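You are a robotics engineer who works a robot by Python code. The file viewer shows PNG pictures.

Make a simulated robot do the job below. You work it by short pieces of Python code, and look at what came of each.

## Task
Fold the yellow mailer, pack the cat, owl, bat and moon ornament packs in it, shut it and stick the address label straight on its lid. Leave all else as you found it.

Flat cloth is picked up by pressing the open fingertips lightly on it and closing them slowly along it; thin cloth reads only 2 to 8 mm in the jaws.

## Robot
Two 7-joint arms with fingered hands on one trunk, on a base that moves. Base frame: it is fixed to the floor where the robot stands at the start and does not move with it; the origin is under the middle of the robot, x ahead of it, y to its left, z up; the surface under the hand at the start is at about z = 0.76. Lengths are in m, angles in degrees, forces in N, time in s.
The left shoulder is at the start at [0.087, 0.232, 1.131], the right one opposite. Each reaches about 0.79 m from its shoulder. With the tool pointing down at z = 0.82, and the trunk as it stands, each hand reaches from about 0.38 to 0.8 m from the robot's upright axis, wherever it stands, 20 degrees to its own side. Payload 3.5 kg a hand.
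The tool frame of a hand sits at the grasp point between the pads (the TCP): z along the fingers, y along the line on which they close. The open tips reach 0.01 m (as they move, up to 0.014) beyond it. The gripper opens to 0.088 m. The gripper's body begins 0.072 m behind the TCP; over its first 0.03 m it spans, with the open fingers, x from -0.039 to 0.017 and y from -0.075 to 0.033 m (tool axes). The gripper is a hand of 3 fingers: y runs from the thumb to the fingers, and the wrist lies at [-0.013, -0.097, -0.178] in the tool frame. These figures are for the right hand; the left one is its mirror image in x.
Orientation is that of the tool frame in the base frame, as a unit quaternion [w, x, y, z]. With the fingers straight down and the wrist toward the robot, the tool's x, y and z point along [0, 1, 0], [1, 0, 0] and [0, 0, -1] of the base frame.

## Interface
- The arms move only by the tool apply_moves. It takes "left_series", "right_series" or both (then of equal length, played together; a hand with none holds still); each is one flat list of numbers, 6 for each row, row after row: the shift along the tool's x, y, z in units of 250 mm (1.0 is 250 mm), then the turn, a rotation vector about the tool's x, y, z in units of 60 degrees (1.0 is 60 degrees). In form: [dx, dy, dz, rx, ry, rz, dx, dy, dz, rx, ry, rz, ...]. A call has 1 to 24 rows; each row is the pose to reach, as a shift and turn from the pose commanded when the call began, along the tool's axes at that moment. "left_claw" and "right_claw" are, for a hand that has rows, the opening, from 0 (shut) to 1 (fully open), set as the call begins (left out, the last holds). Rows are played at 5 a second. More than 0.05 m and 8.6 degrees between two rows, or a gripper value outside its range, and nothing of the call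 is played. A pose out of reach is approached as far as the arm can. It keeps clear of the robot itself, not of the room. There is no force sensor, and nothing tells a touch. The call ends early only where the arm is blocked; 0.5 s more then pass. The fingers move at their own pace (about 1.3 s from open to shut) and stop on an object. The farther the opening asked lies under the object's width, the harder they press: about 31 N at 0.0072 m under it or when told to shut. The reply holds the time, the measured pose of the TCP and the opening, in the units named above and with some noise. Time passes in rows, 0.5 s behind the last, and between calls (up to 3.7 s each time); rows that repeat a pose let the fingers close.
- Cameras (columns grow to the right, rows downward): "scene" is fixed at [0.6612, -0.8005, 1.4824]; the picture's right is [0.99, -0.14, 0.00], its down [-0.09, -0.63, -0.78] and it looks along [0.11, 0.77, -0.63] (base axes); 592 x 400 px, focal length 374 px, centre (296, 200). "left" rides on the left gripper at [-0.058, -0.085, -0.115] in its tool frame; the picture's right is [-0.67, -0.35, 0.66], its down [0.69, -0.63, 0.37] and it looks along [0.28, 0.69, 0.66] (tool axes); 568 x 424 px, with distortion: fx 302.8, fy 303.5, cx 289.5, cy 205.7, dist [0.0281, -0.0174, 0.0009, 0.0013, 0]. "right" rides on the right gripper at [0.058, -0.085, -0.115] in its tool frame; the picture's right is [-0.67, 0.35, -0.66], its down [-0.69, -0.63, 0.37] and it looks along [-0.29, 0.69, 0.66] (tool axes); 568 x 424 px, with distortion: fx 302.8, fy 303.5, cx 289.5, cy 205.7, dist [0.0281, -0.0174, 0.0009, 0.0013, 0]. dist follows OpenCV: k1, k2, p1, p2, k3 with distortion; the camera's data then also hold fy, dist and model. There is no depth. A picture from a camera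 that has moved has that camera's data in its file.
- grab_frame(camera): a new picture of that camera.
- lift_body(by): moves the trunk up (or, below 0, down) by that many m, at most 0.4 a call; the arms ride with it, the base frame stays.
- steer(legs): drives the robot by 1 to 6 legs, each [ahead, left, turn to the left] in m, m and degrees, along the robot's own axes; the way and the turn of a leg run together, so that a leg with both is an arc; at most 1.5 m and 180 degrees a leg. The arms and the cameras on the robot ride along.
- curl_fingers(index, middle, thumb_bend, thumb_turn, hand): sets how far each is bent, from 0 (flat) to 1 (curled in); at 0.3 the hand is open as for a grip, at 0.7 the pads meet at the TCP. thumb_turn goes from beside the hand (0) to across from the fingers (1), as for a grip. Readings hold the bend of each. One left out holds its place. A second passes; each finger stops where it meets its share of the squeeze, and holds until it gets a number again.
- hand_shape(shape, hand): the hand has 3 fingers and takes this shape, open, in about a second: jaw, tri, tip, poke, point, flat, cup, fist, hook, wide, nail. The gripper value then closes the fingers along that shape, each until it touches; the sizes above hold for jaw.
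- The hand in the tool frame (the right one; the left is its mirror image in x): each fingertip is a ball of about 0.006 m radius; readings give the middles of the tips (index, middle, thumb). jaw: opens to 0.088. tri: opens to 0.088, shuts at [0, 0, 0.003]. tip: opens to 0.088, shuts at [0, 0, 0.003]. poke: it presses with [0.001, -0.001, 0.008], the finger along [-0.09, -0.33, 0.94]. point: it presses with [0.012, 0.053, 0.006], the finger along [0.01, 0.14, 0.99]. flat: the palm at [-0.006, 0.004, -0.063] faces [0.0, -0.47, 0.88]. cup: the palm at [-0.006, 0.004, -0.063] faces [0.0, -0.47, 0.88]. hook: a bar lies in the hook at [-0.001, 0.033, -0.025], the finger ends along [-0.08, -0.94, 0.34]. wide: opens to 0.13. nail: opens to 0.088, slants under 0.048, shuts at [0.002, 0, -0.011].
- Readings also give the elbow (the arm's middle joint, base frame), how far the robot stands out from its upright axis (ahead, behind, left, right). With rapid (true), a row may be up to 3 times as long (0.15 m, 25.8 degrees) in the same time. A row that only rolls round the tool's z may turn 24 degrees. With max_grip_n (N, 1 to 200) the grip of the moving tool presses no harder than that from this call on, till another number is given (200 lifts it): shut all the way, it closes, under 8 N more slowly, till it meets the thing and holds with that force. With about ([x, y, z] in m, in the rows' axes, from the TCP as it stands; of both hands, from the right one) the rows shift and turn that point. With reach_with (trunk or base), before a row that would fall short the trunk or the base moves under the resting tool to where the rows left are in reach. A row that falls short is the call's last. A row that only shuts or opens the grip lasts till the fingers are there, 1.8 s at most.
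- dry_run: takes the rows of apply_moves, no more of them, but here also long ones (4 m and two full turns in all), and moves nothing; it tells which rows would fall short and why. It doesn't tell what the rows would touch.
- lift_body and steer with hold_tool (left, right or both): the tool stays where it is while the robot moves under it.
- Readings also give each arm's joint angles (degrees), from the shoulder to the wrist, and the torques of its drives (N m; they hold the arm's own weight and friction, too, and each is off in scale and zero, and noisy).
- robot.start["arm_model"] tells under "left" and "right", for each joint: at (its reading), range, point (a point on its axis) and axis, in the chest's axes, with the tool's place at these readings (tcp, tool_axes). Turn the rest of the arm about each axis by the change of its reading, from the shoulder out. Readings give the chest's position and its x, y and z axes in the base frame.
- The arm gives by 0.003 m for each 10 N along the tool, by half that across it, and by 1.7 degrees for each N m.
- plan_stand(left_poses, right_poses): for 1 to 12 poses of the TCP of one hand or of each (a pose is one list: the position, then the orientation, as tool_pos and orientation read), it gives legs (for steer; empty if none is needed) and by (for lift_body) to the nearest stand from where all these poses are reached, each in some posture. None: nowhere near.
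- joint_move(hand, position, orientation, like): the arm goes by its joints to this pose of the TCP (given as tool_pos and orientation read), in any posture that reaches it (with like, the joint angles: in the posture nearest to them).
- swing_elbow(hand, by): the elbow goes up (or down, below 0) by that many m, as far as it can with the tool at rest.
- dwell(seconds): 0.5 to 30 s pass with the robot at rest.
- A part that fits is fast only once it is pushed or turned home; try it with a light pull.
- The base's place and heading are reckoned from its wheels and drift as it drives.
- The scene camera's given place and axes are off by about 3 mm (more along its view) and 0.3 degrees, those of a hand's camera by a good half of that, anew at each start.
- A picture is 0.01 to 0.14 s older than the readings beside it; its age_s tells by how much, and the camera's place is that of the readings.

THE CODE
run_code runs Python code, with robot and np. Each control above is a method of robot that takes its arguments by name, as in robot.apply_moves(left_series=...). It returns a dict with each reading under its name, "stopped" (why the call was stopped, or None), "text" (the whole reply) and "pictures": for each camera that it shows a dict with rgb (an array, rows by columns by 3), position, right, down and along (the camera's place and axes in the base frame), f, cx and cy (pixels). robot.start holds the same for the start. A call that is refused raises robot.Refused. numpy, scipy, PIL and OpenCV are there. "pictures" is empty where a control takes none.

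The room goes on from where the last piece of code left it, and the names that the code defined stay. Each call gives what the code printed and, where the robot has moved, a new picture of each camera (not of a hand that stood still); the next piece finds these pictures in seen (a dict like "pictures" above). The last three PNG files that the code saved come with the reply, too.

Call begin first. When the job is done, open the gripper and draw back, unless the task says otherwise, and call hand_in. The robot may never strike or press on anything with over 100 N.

Request:
begin()

```text
The code runs in /workdir/runs/start0.
time_s: 0.0
left_tool_pos: [0.2137, 0.4547, 0.9272]
left_orientation: [-0.001, 0.707, 0.707, 0.0]
left_finger_gap: 0.0875
left_shape: jaw
left_bend: [0.3, 0.3, 0.3, 0.97]
left_fingertips: [[-0.0048, 0.0497, 0.0025], [0.01, 0.0505, 0.0031], [-0.0006, -0.0503, 0.0013]]
left_joint angles: [115.3, 43.3, 114.8, 143.8, 58.1, 124.9, -25.5]
left_joint torques: [7.33, -0.06, -4.38, -0.19, -0.13, 0.38, -0.04]
left_elbow: [0.3484, 0.3496, 1.226]
right_tool_pos: [0.5535, -0.0704, 1.0163]
right_orientation: [-0.001, 0.707, 0.707, -0.001]
right_finger_gap: 0.0877
right_shape: jaw
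right_bend: [0.3, 0.3, 0.3, 0.97]
right_fingertips: [[0.0045, 0.0492, 0.0019], [-0.009, 0.0499, 0.0028], [-0.0008, -0.0499, 0.0004]]
right_joint angles: [106.0, 52.5, -77.0, 105.6, -141.6, 95.6, -129.3]
right_joint torques: [10.65, 3.97, 7.95, -1.24, -0.32, -0.2, 0.04]
right_elbow: [0.3569, -0.354, 1.1982]
trunk travel left (down, up): [-0.192, 0.262]
robot x, y, heading: [-0.0023, 0.0003, -0.0]
stands out: [0.618, 0.23, 0.524, 0.413]
chest position: [0.0275, 0.0004, 1.1132]
chest axes: [[0.9828, -0.0001, -0.1847], [0.0, 1.0, -0.0007], [0.1847, 0.0007, 0.9828]]
at 0 s; pictures: scene, right, left
```

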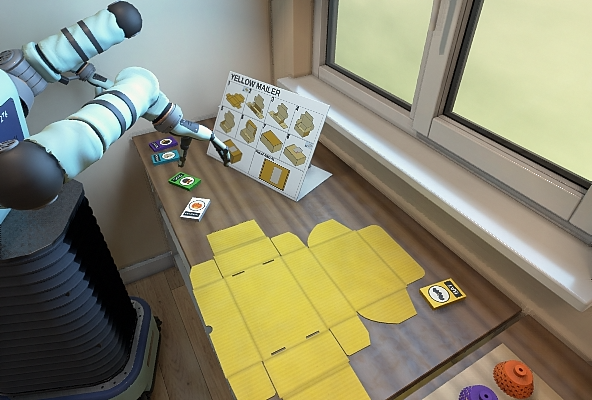

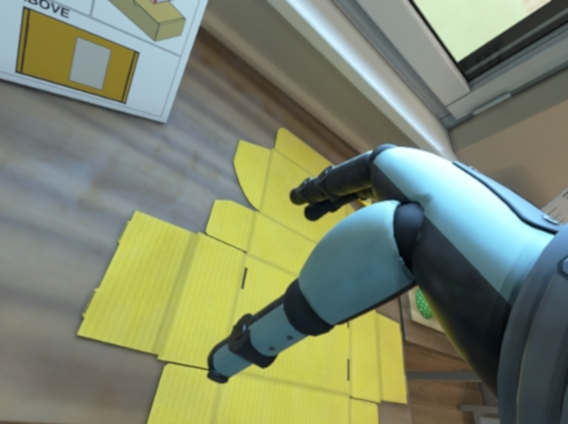

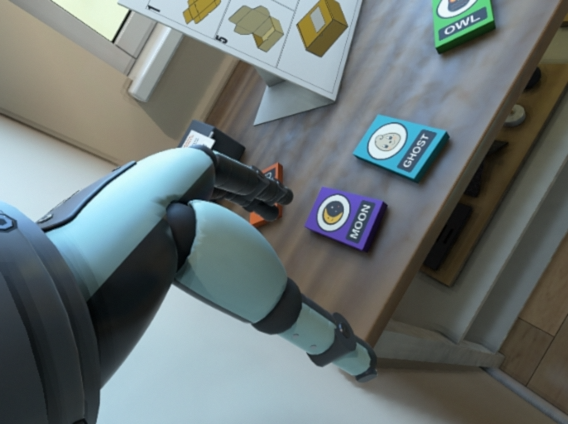

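```python
from PIL import Image
import cv2, os
print(robot.start.keys())
pics=robot.start['pictures']
for k,v in pics.items():
    print(k,{kk:(vv if kk!='rgb' else vv.shape) for kk,vv in v.items()})
def up(img,name,box=None,s=3):
    im=Image.fromarray(np.asarray(img).astype(np.uint8))
    if box: im=im.crop(box)
    im=im.resize((int(im.width*s),int(im.height*s)),Image.LANCZOS)
    im.save(name)
up(pics['scene']['rgb'],'a.png',None,3)
up(pics['scene']['rgb'],'b.png',(200,60,345,210),7)
print(robot.start['arm_model'])
print(os.getcwd())
```

```text
dict_keys(['stopped', 'text', 'time_s', 'left_tool_pos', 'left_orientation', 'left_finger_gap', 'left_shape', 'left_bend', 'left_fingertips', 'left_joint angles', 'left_joint torques', 'left_elbow', 'right_tool_pos', 'right_orientation', 'right_finger_gap', 'right_shape', 'right_bend', 'right_fingertips', 'right_joint angles', 'right_joint torques', 'right_elbow', 'trunk travel left (down, up)', 'robot x, y, heading', 'stands out', 'chest position', 'chest axes', 'pictures', 'arm_model'])
scene {'position': array([ 0.6612, -0.8005,  1.4824]), 'right': array([ 0.9901, -0.1405,  0.    ]), 'down': array([-0.0888, -0.6255, -0.7751]), 'along': array([ 0.1089,  0.7674, -0.6318]), 'f': 373.7, 'cx': 296.0, 'cy': 200.0, 'age_s': 0.069, 'rgb': (400, 592, 3)}
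right {'position': array([ 0.4694, -0.0117,  1.1318]), 'right': array([ 0.3488, -0.6683,  0.6571]), 'down': array([-0.6298, -0.6863, -0.3637]), 'along': array([ 0.694 , -0.287 , -0.6603]), 'f': 302.8, 'cx': 289.5, 'cy': 205.7, 'fy': 303.5, 'dist': array([ 0.0281, -0.0174,  0.0009,  0.0013,  0.    ]), 'model': 'radial', 'age_s': 0.016, 'rgb': (424, 568, 3)}
left {'position': array([0.1283, 0.3959, 1.0405]), 'right': array([-0.3479, -0.6702, -0.6556]), 'down': array([-0.6311,  0.6845, -0.3649]), 'along': array([ 0.6933,  0.2868, -0.6611]), 'f': 302.8, 'cx': 289.5, 'cy': 205.7, 'fy': 303.5, 'dist': array([ 0.0281, -0.0174,  0.0009,  0.0013,  0.    ]), 'model': 'radial', 'age_s': 0.019, 'rgb': (424, 568, 3)}
{'left': {'at': [115.29, 43.26, 114.79, 143.8, 58.13, 124.9, -25.46], 'range': [[-66.0, 170.0], [-23.0, 147.0], [-147.0, 147.0], [2.0, 144.0], [-164.0, 164.0], [-164.0, 164.0], [-172.0, 172.0]], 'point': [[0.036, 0.1722, 0.0008], [0.0539, 0.2312, 0.0281], [0.1271, 0.2588, 0.0732], [0.2927, 0.3506, 0.1703], [0.2327, 0.406, 0.12], [0.0848, 0.4661, 0.009], [0.1256, 0.4662, -0.028]], 'axis': [[0.0011, -0.9551, -0.2962], [-0.4301, -0.2679, 0.8621], [-0.8104, -0.3063, -0.4995], [-0.5573, 0.1398, 0.8185], [0.7607, -0.309, 0.5708], [-0.119, -0.7824, 0.6113], [-0.7402, -0.0013, 0.6724]], 'slides': [False, False, False, False, False, False, False], 'tcp': [0.2132, 0.4537, -0.1476], 'tool_axes': [[-0.0012, 1.0, 0.0007], [0.9825, 0.001, 0.1865], [0.1865, 0.0009, -0.9825]]}, 'right': {'at': [106.02, 52.51, -77.0, 105.57, -141.55, 95.57, -129.34], 'range': [[-66.0, 170.0], [-23.0, 147.0], [-147.0, 147.0], [2.0, 144.0], [-164.0, 164.0], [-164.0, 164.0], [-172.0, 172.0]], 'point': [[0.036, -0.1738, 0.0006], [0.0551, -0.2337, 0.0249], [0.1258, -0.2776, 0.0599], [0.3047, -0.355, 0.1453],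 [0.3532, -0.2732, 0.1583], [0.402, -0.0851, 0.161], [0.4427, -0.085, 0.124]], 'axis': [[-0.0009, -0.9556, 0.2948], [0.2792, -0.2833, -0.9175], [0.783, -0.486, 0.3883], [-0.3971, 0.0901, 0.9133], [0.2511, 0.9679, 0.0138], [-0.0803, 0.5495, -0.8317], [0.7402, 0.0008, -0.6724]], 'slides': [False, False, False, False, False, False, False], 'tcp': [0.5303, -0.0722, 0.0044], 'tool_axes': [[-0.0004, 1.0, 0.0007], [0.9825, 0.0003, 0.1865], [0.1865, 0.0008, -0.9825]]}}
/workdir/runs/start0
at 0 s; pictures: a.png, b.png
```

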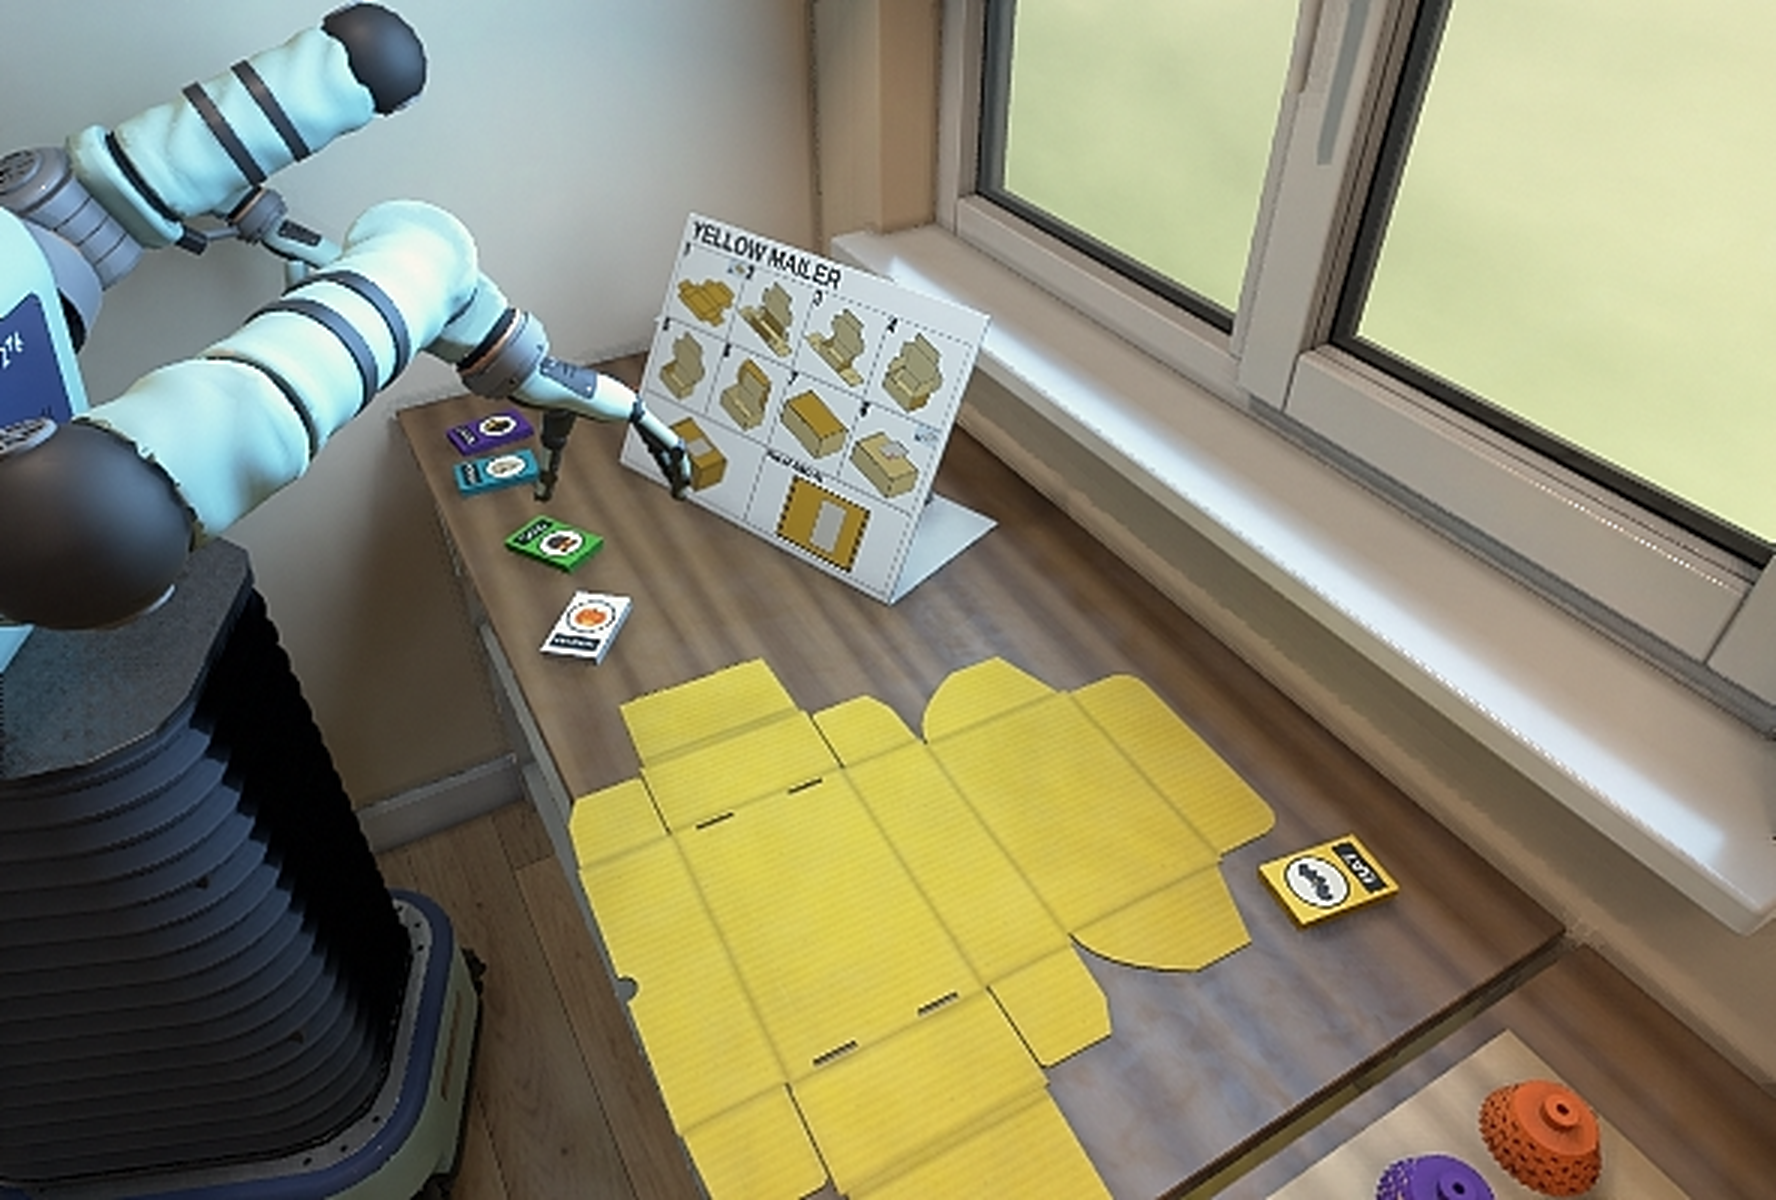

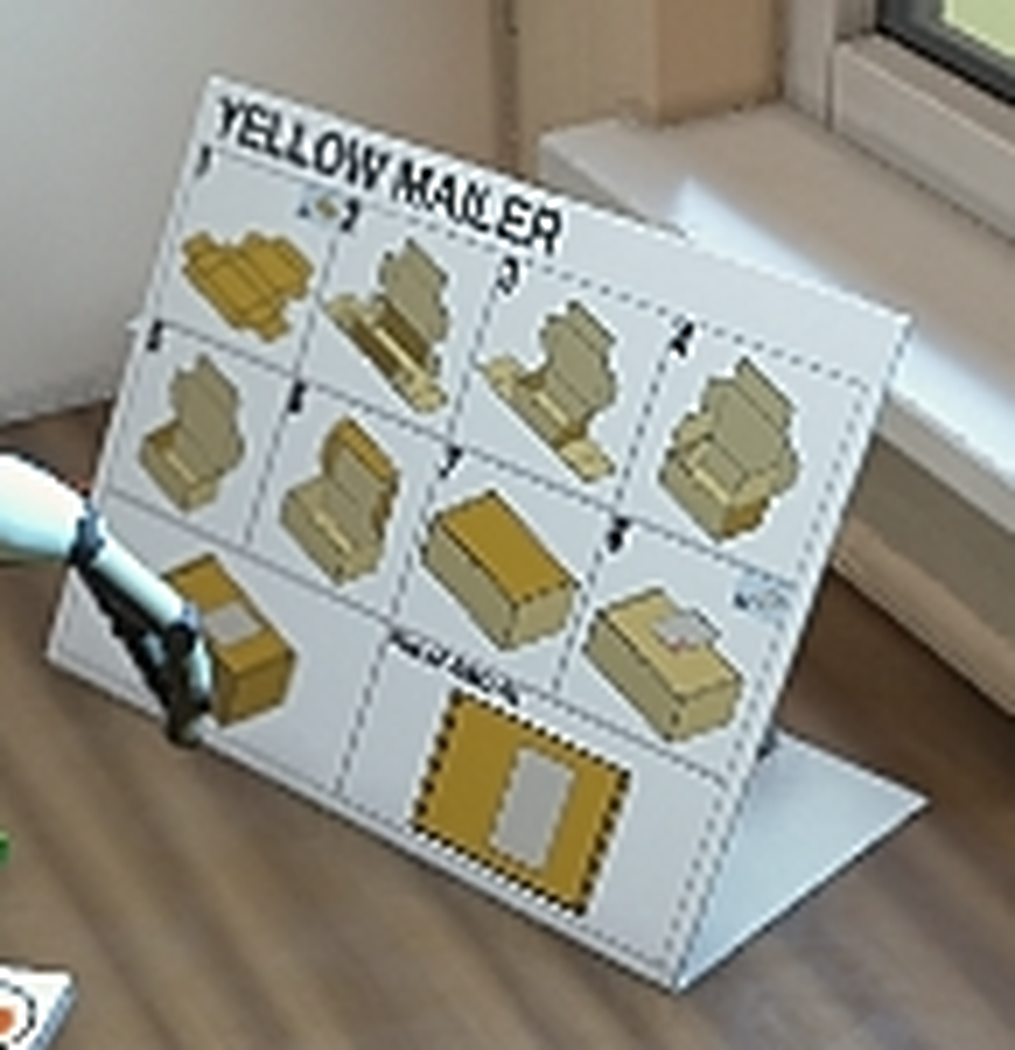

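```python
from scipy.spatial.transform import Rotation as Rot, Slerp
def q2R(q): return Rot.from_quat([q[1],q[2],q[3],q[0]]).as_matrix()
def R2q(R):
    x,y,z,w=Rot.from_matrix(R).as_quat(); return [float(w),float(x),float(y),float(z)]
def camR(c):
    R=np.stack([c['right'],c['down'],c['along']],1).astype(float)
    u,s,vt=np.linalg.svd(R); return u@vt
def proj(c,P):
    P=np.atleast_2d(np.asarray(P,float)); Q=(P-np.asarray(c['position']))@camR(c)
    x=Q[:,0]/Q[:,2]; y=Q[:,1]/Q[:,2]
    if 'dist' in c and c['dist'] is not None:
        k1,k2,p1,p2,k3=c['dist']; r2=x*x+y*y
        bad=r2>2.5
        f=1+k1*r2+k2*r2**2+k3*r2**3
        x,y=x*f+2*p1*x*y+p2*(r2+2*x*x), y*f+p1*(r2+2*y*y)+2*p2*x*y
        x[bad]=1e3
    uv=np.stack([c['f']*x+c['cx'],c.get('fy',c['f'])*y+c['cy']],1)
    uv[Q[:,2]<=0.005]=-1e4
    return uv
def ray(c,u,v):
    K=np.array([[c['f'],0,c['cx']],[0,c.get('fy',c['f']),c['cy']],[0,0,1.]])
    d=np.array(c['dist'],float) if 'dist' in c else np.zeros(5)
    p=cv2.undistortPoints(np.array([[[u,v]]],float),K,d)[0,0]
    r=camR(c)@np.array([p[0],p[1],1.]); return r/np.linalg.norm(r)
def hit(c,u,v,z=0.76):
    r=ray(c,u,v); o=np.asarray(c['position']); return o+r*(z-o[2])/r[2]
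def hitplane(c,u,v,p0,n):
    r=ray(c,u,v); o=np.asarray(c['position']); n=np.asarray(n,float); return o+r*((np.asarray(p0)-o)@n)/(r@n)
def tri(obs):
    A=np.zeros((3,3)); b=np.zeros(3); L=[]
    for c,u,v in obs:
        r=ray(c,u,v); o=np.asarray(c['position']); M=np.eye(3)-np.outer(r,r); A+=M; b+=M@o; L.append((M,o))
    p=np.linalg.solve(A,b); return p,[float(np.linalg.norm(M@(p-o))) for M,o in L]
def ortho(c,name,xr,yr,z=0.76,ppm=1500,grid=0.05):
    # up = +x, left = +y
    H=int((xr[1]-xr[0])*ppm); W=int((yr[1]-yr[0])*ppm)
    X=xr[1]-(np.arange(H)+.5)/ppm; Y=yr[1]-(np.arange(W)+.5)/ppm
    XX,YY=np.meshgrid(X,Y,indexing='ij')
    uv=proj(c,np.stack([XX.ravel(),YY.ravel(),np.full(XX.size,z)],1)).astype(np.float32)
    im=cv2.remap(np.asarray(c['rgb']).astype(np.uint8),uv[:,0].reshape(H,W),uv[:,1].reshape(H,W),cv2.INTER_CUBIC)
    im=np.ascontiguousarray(im)
    if grid:
        ov=im.copy()
        for x in np.arange(np.ceil(xr[0]/grid)*grid,xr[1],grid):
            r=int((xr[1]-x)*ppm); cv2.line(ov,(0,r),(W,r),(255,0,0),1); cv2.putText(im,'%.2f'%x,(2,r-2),0,0.45,(255,255,255),1);cv2.putText(ov,'%.2f'%x,(2,r-2),0,0.45,(255,255,255),1)
        for y in np.arange(np.ceil(yr[0]/grid)*grid,yr[1],grid):
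            k=int((yr[1]-y)*ppm); cv2.line(ov,(k,0),(k,H),(255,0,0),1); cv2.putText(im,'%.2f'%y,(k+2,12),0,0.45,(255,255,255),1);cv2.putText(ov,'%.2f'%y,(k+2,12),0,0.45,(255,255,255),1)
        im=cv2.addWeighted(im,0.65,ov,0.35,0)
    if name: Image.fromarray(im).save(name)
    return im
S0=pics['scene']; R0=pics['right']; L0=pics['left']
ortho(S0,'a.png',(0.2,1.15),(-0.7,0.75),ppm=1100)
ortho(R0,'b.png',(0.2,1.15),(-0.7,0.75),ppm=1100)
ortho(L0,'c.png',(0.2,1.15),(-0.2,1.0),ppm=1100)
```

```text
at 0 s; pictures: a.png, b.png, c.png
```

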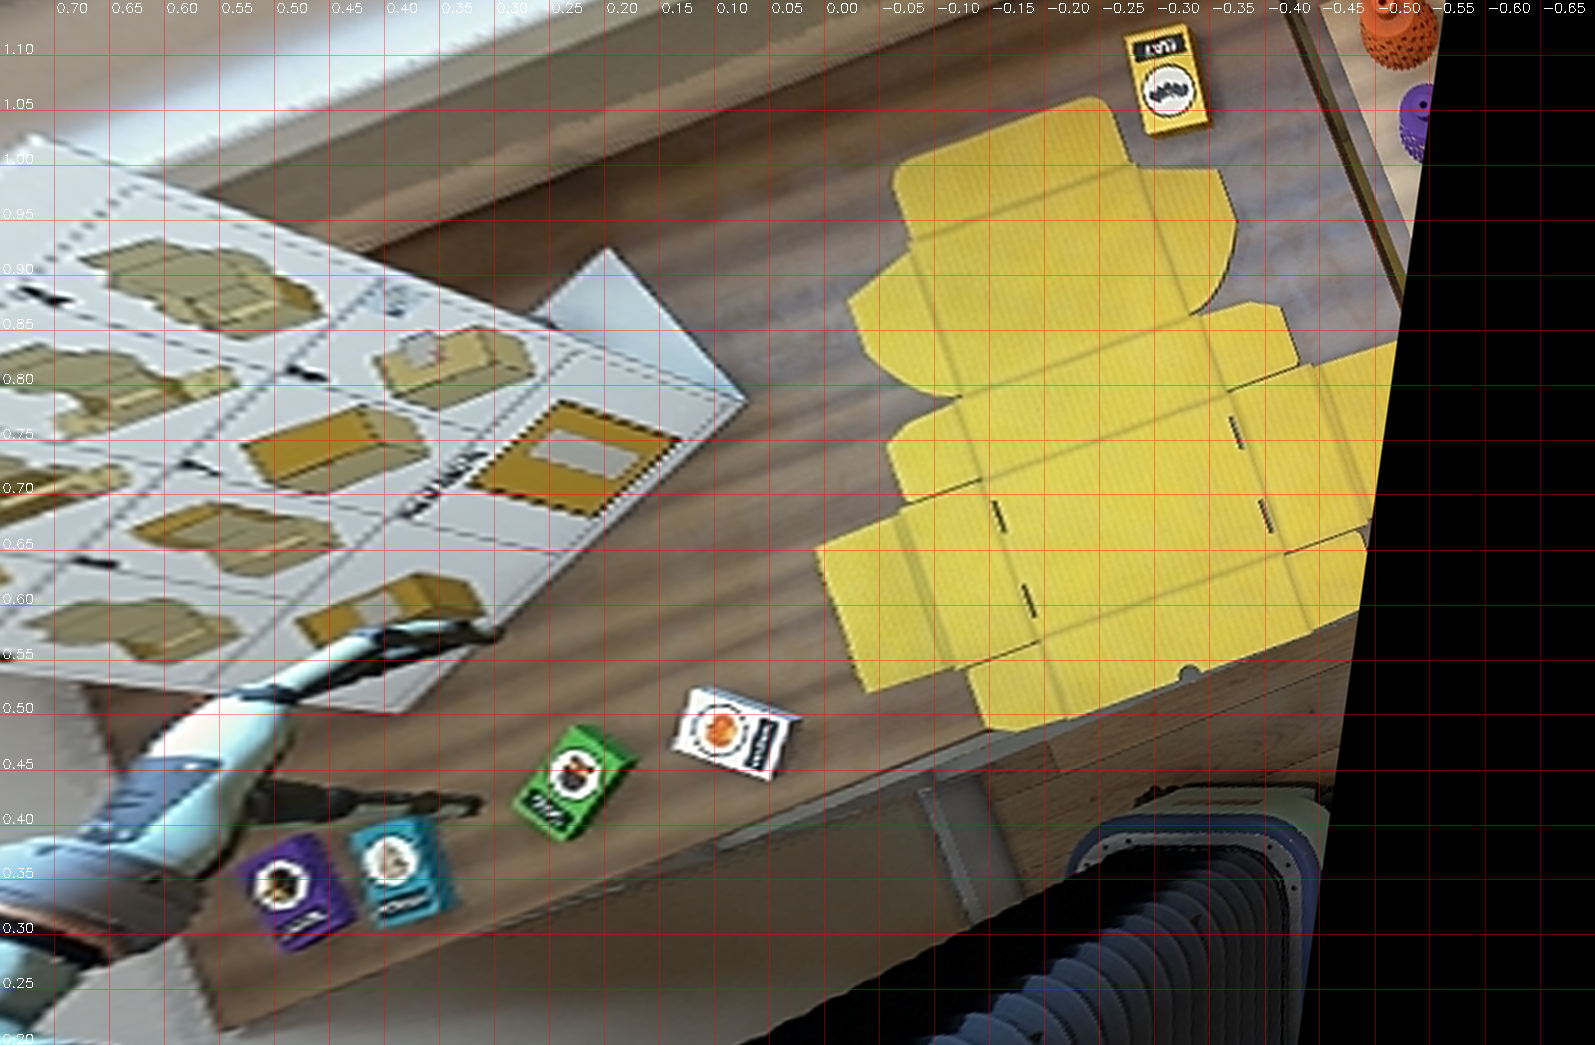

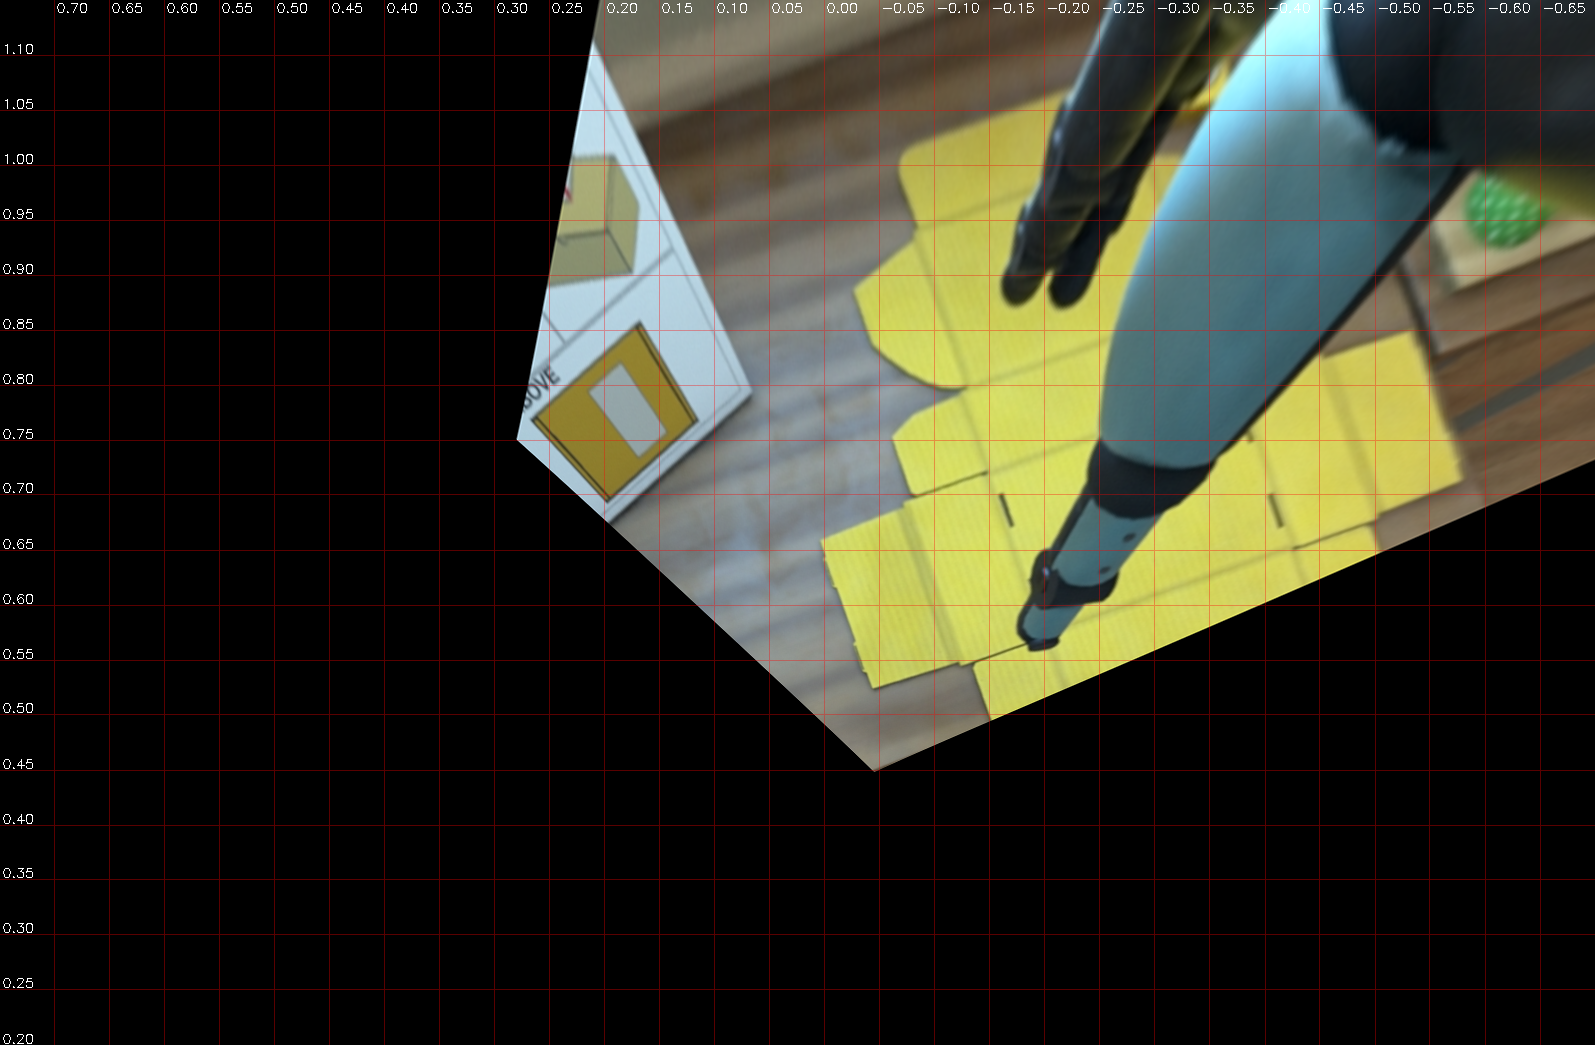

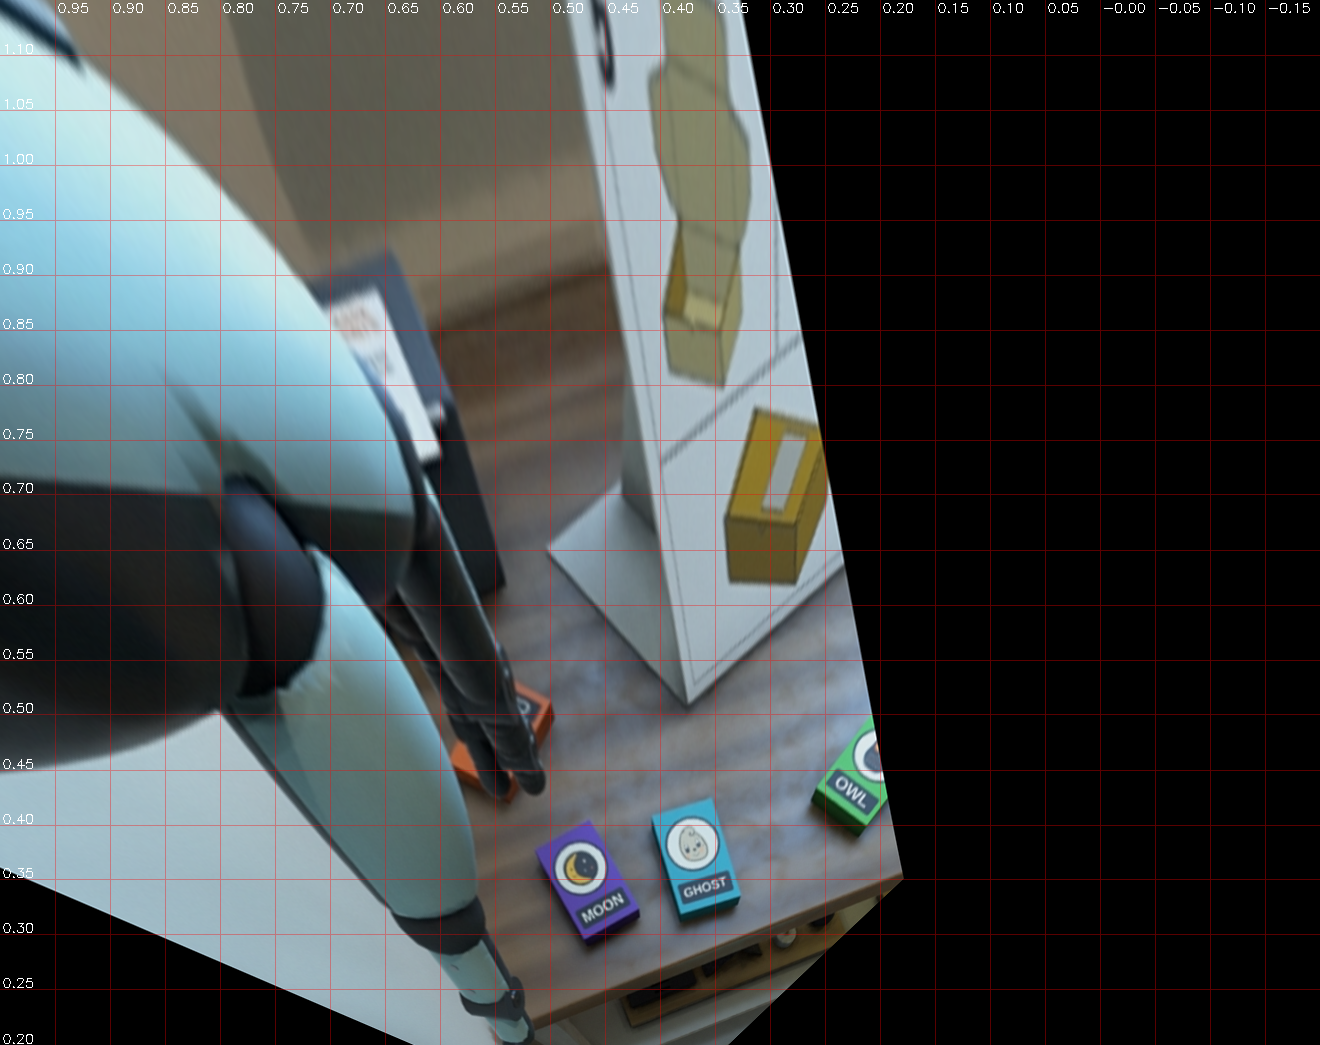

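```python
last=dict(robot.start)
cmd={h:(np.array(last[h+'_tool_pos'],float),q2R(last[h+'_orientation'])) for h in('left','right')}
def meas(h,r=None):
    r=r or last
    return np.array(r[h+'_tool_pos'],float),q2R(r[h+'_orientation'])
def upd(r):
    global last
    last.update({k:v for k,v in r.items()})
    return r
def sync(*hs):
    for h in (hs or('left','right')): cmd[h]=meas(h)
def Rz(a): return Rot.from_euler('z',a,degrees=True).as_matrix()
def Rax(ax,a):
    ax=np.asarray(ax,float); return Rot.from_rotvec(ax/np.linalg.norm(ax)*np.radians(a)).as_matrix()
RD=np.array([[0,1,0],[1,0,0],[0,0,-1.]]).T
def ang(Ra,Rb): return np.degrees(Rot.from_matrix(Ra.T@Rb).magnitude())
def interp(a,b,t):
    return a[0]+(b[0]-a[0])*t, a[1]@Rot.from_rotvec(Rot.from_matrix(a[1].T@b[1]).as_rotvec()*t).as_matrix()
def rows_of(h,poses,base=None):
    p0,R0_=base or cmd[h]; out=[]
    for p,R in poses:
        out+=list(R0_.T@(p-p0)/0.25)+list(np.degrees(Rot.from_matrix(R0_.T@R).as_rotvec())/60)
    return [float(x) for x in out]
def expand(paths,step,dang):
    hs=list(paths); n=len(paths[hs[0]]); cur={h:cmd[h] for h in hs}; out={h:[] for h in hs}
    for i in range(n):
        k=1
        for h in hs:
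            w=paths[h][i]
            k=max(k,int(np.ceil(np.linalg.norm(w[0]-cur[h][0])/step-1e-9)),int(np.ceil(ang(cur[h][1],w[1])/dang-1e-9)))
        for h in hs:
            w=(np.asarray(paths[h][i][0],float),paths[h][i][1])
            out[h]+=[interp(cur[h],w,(j+1)/k) for j in range(k)]; cur[h]=w
    return out
def rep(hs=('left','right')):
    for h in hs:
        p,R=meas(h); print(' ',h,np.round(p,4),'err mm',np.round((p-cmd[h][0])*1000,1),'ang %.1f'%ang(R,cmd[h][1]),'gap',last[h+'_finger_gap'],'J',last[h+'_joint angles'])
def play(left=None,right=None,step=0.03,dang=7,lc=None,rc=None,quiet=False,**kw):
    paths={h:[(np.asarray(p,float),R) for p,R in v] for h,v in(('left',left),('right',right)) if v is not None}
    ex=expand(paths,step,dang); n=len(next(iter(ex.values()))); i=0; ok=True
    while i<n:
        j=min(n,i+24)
        # keep total turn of a call below 170 deg
        while any(max(ang(cmd[h][1],q[1]) for q in ex[h][i:j])>165 for h in ex): j-=1
        a={h+'_series':rows_of(h,ex[h][i:j]) for h in ex}
        if i==0:
            if lc is not None: a['left_claw']=lc
            if rc is not None: a['right_claw']=rc
        r=upd(robot.apply_moves(**a,**kw))
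        for h in ex: cmd[h]=ex[h][j-1]
        if r['stopped']:
            print('STOPPED:',r['stopped']); print(r['text'][:600]); rep(ex); sync(*ex); ok=False; break
        i=j
    if not quiet and ok: rep(ex)
    return ok
def go(h,p=None,R=None,claw=None,**kw):
    p=cmd[h][0] if p is None else np.asarray(p,float); R=cmd[h][1] if R is None else R
    return play(**{h:[(p,R)],h[0]+'c':claw},**kw)
def dry(h,poses):
    r=robot.dry_run(**{h+'_series':rows_of(h,poses)}); return r['text']
def grab(c):
    r=robot.grab_frame(camera=c); return r['pictures'][c]
ok=go('right',[0.50,0.02,1.03],Rz(35)@RD)
print(last['text'])
c=grab('right'); up(c['rgb'],'a.png',None,2.5)
```

```text
right [0.498  0.0192 1.0319] err mm [-2.  -0.8  1.9] ang 0.2 gap 0.0878 J [105.7, 46.9, -71.1, 107.9, -129.2, 81.5, -148.8]
time_s: 2.3
left_tool_pos: [0.2137, 0.4547, 0.9275]
left_orientation: [0.0, 0.707, 0.707, -0.001]
left_finger_gap: 0.0875
left_shape: jaw
left_bend: [0.3, 0.3, 0.3, 0.97]
left_fingertips: [[-0.0048, 0.0497, 0.0025], [0.01, 0.0505, 0.0031], [-0.0006, -0.0503, 0.0013]]
left_joint angles: [115.3, 43.2, 114.7, 143.8, 58.0, 124.9, -25.3]
left_joint torques: [7.25, -0.18, -4.55, -0.22, -0.09, 0.34, -0.02]
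left_elbow: [0.3484, 0.3496, 1.226]
right_tool_pos: [0.498, 0.0192, 1.0319]
right_orientation: [0.001, 0.462, 0.887, -0.001]
right_finger_gap: 0.0878
right_shape: jaw
right_bend: [0.3, 0.3, 0.3, 0.97]
right_fingertips: [[0.0045, 0.0492, 0.0019], [-0.009, 0.0499, 0.0028], [-0.0008, -0.0499, 0.0004]]
right_joint angles: [105.7, 46.9, -71.1, 107.9, -129.2, 81.5, -148.8]
right_joint torques: [10.63, 4.25, 7.91, -1.56, -0.19, -0.24, 0.0]
right_elbow: [0.3667, -0.3267, 1.1935]
right joints allow a turn about the tool's z of: [150.0, -20.0]
trunk travel left (down, up): [-0.192, 0.262]
robot x, y, heading: [-0.0023, 0.0003, -0.0]
stands out: [0.56, 0.23, 0.524, 0.381]
chest position: [0.0274, 0.0006, 1.1132]
chest axes: [[0.9828, -0.0001, -0.1846], [0.0, 1.0, -0.0009], [0.1846, 0.0009, 0.9828]]
at 2 s; pictures: scene, right, a.png
```

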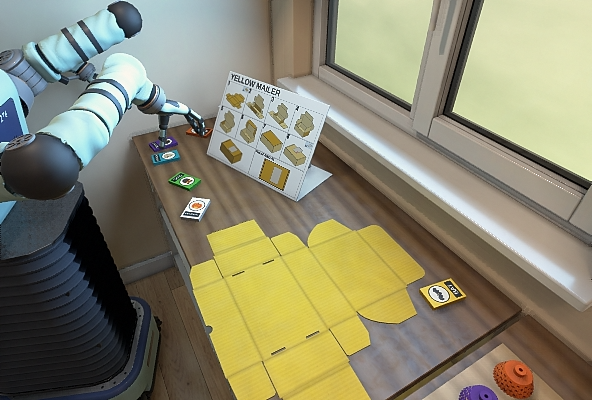

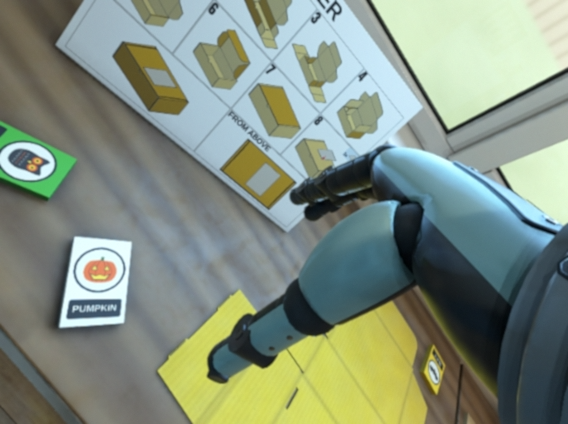

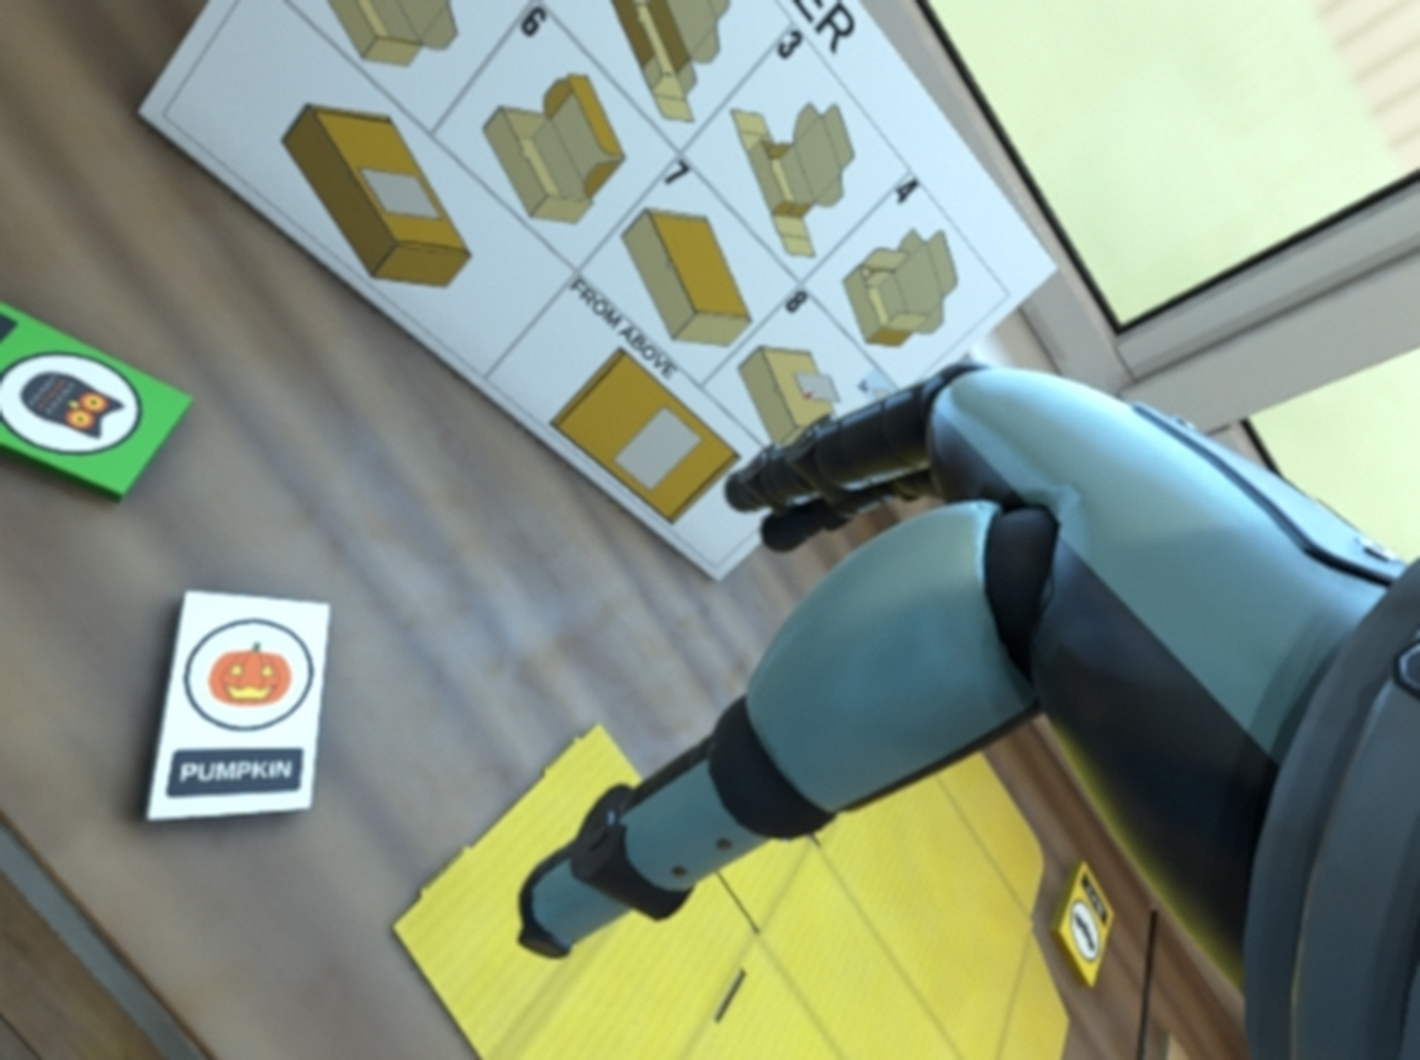

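```python
c1=c
pBR,e=tri([(S0,892/3,603/3),(c1,719/2.5,580/2.5),(R0,165,123)]);print(pBR,e)
pBL,e=tri([(S0,620/3,463/3),(c1,139/2.5,111/2.5),(L0,334,101)]);print(pBL,e)
pTR,e=tri([(S0,990/3,316/3),(c1,1056/2.5,269/2.5)]);print(pTR,e)
def rect(c,o,ex,ey,w,h,ppm=3000):
    W=int(w*ppm);H=int(h*ppm)
    U,V=np.meshgrid((np.arange(W)+.5)/ppm,(np.arange(H)+.5)/ppm)
    P=o+U.ravel()[:,None]*ex+V.ravel()[:,None]*ey
    uv=proj(c,P).astype(np.float32)
    return cv2.remap(np.asarray(c['rgb']).astype(np.uint8),uv[:,0].reshape(H,W),uv[:,1].reshape(H,W),cv2.INTER_CUBIC)
cex=(pBR-pBL);cw=np.linalg.norm(cex);cex/=cw; cey=(pBR-pTR);cey-=cex*(cey@cex);ch=np.linalg.norm(cey);cey/=ch
co=pBL-cey*ch; print(cw,ch,co,np.cross(cex,cey))
ok=go('right',[0.56,0.12,1.08],Rz(35)@Rax([0,1,0],-15)@RD)
c=grab('right'); c2=c
Image.fromarray(rect(c,co,cex,cey,cw,ch,3600)).save('a.png')
```

```text
[0.78814715 0.06499157 0.76562193] [0.00011807417304051508, 0.0005638421254627617, 0.00044754273530318704]
[0.50560026 0.37611796 0.76426808] [0.002052274336752504, 0.003090268112161371, 0.0010506804782995218]
[0.8948204  0.16267284 1.02454438] [0.0013354277468786392, 0.0013354277468787994]
0.42027872322168874 0.2965831916631521 [0.61211432 0.47397452 1.02318976] [ 0.64734377  0.58575783 -0.48768207]
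  right [0.5597 0.1182 1.0816] err mm [-0.3 -1.8  1.6] ang 0.1 gap 0.0878 J [108.8, 32.2, -69.0, 90.2, -139.7, 73.5, -144.9]
at 4 s; pictures: scene, right, a.png
```

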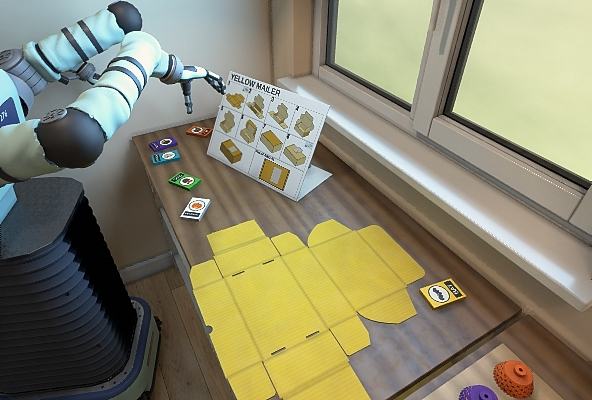

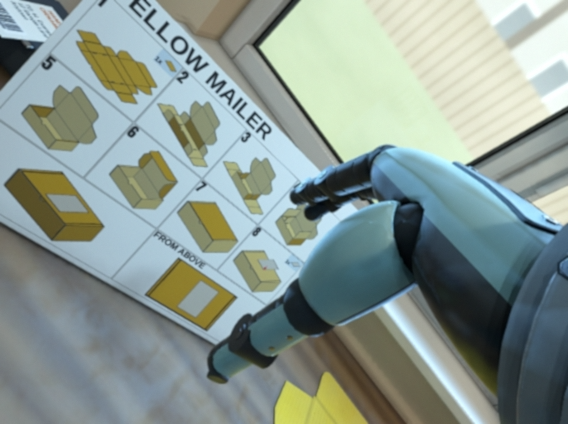

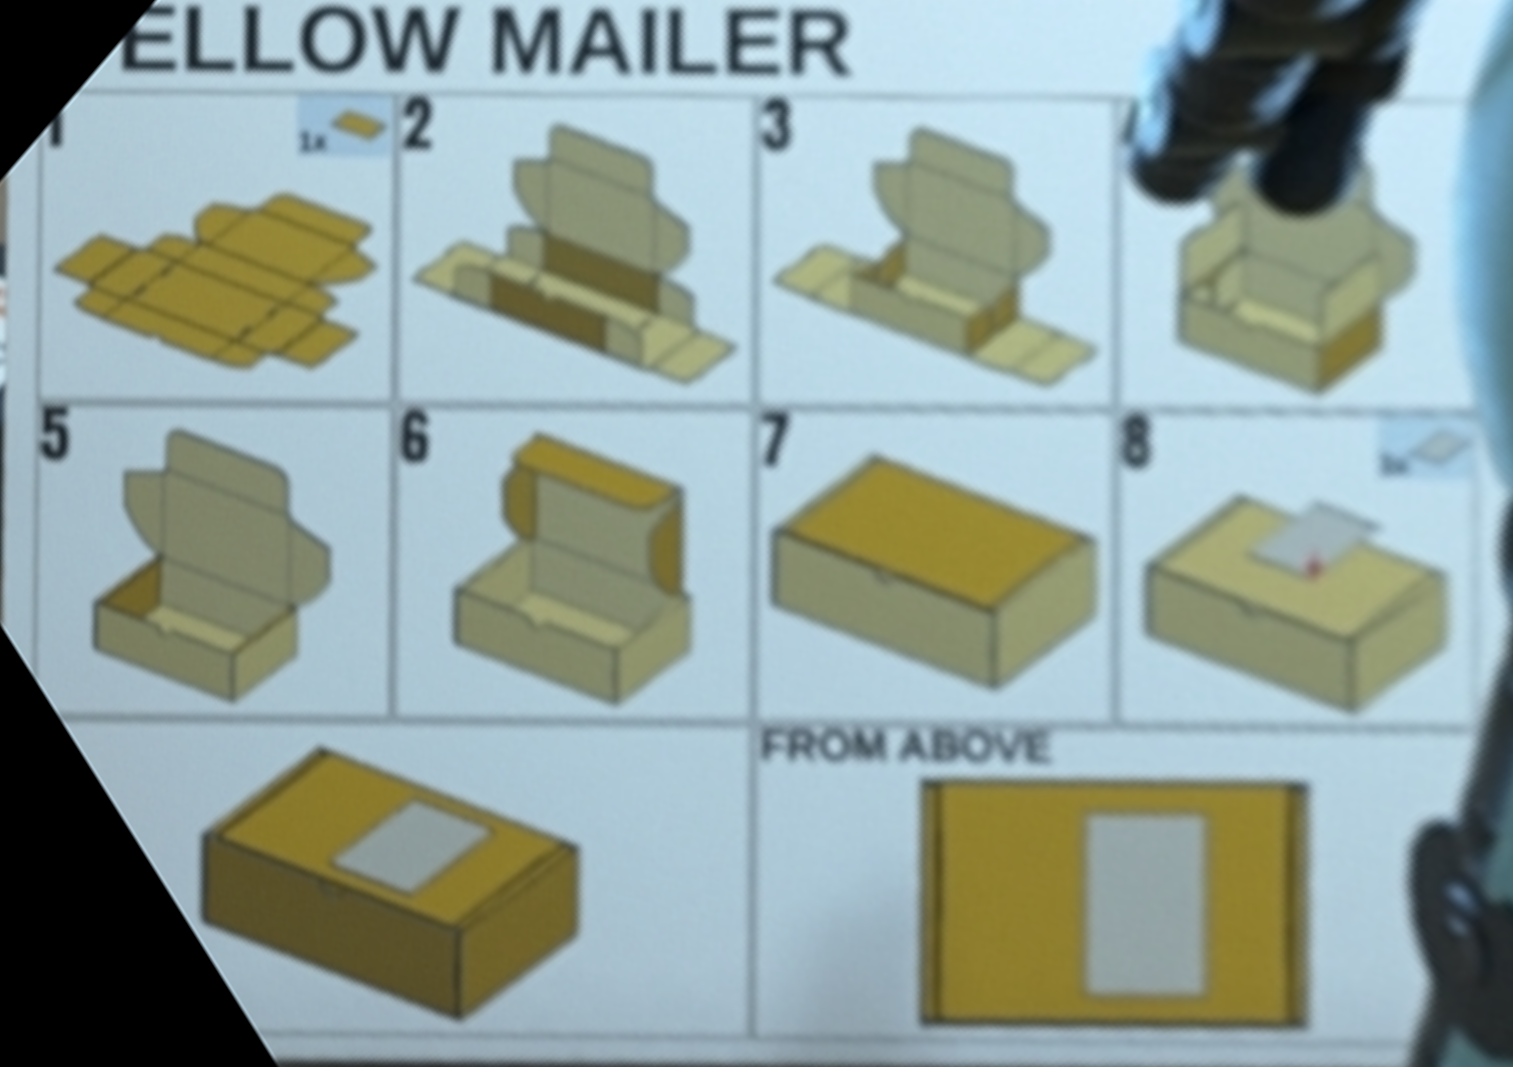

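```python
ok=go('right',[0.55,-0.2,1.08],Rz(0)@RD)
c3=grab('right')
ok=go('left',[0.36,0.44,1.05],Rz(20)@RD)
c4=grab('left')
up(c4['rgb'],'a.png',None,2.5)
up(c3['rgb'],'b.png',None,2.5)
```

```text
right [ 0.5488 -0.1995  1.0824] err mm [-1.2  0.5  2.4] ang 0.4 gap 0.0878 J [105.9, 74.6, -71.9, 109.8, -130.0, 92.6, -145.4]
  left [0.3595 0.4391 1.0475] err mm [-0.5 -0.9 -2.5] ang 0.2 gap 0.088 J [150.1, 13.9, 116.0, 135.6, 76.5, 73.0, 57.7]
at 9 s; pictures: scene, right, left, a.png, b.png
```

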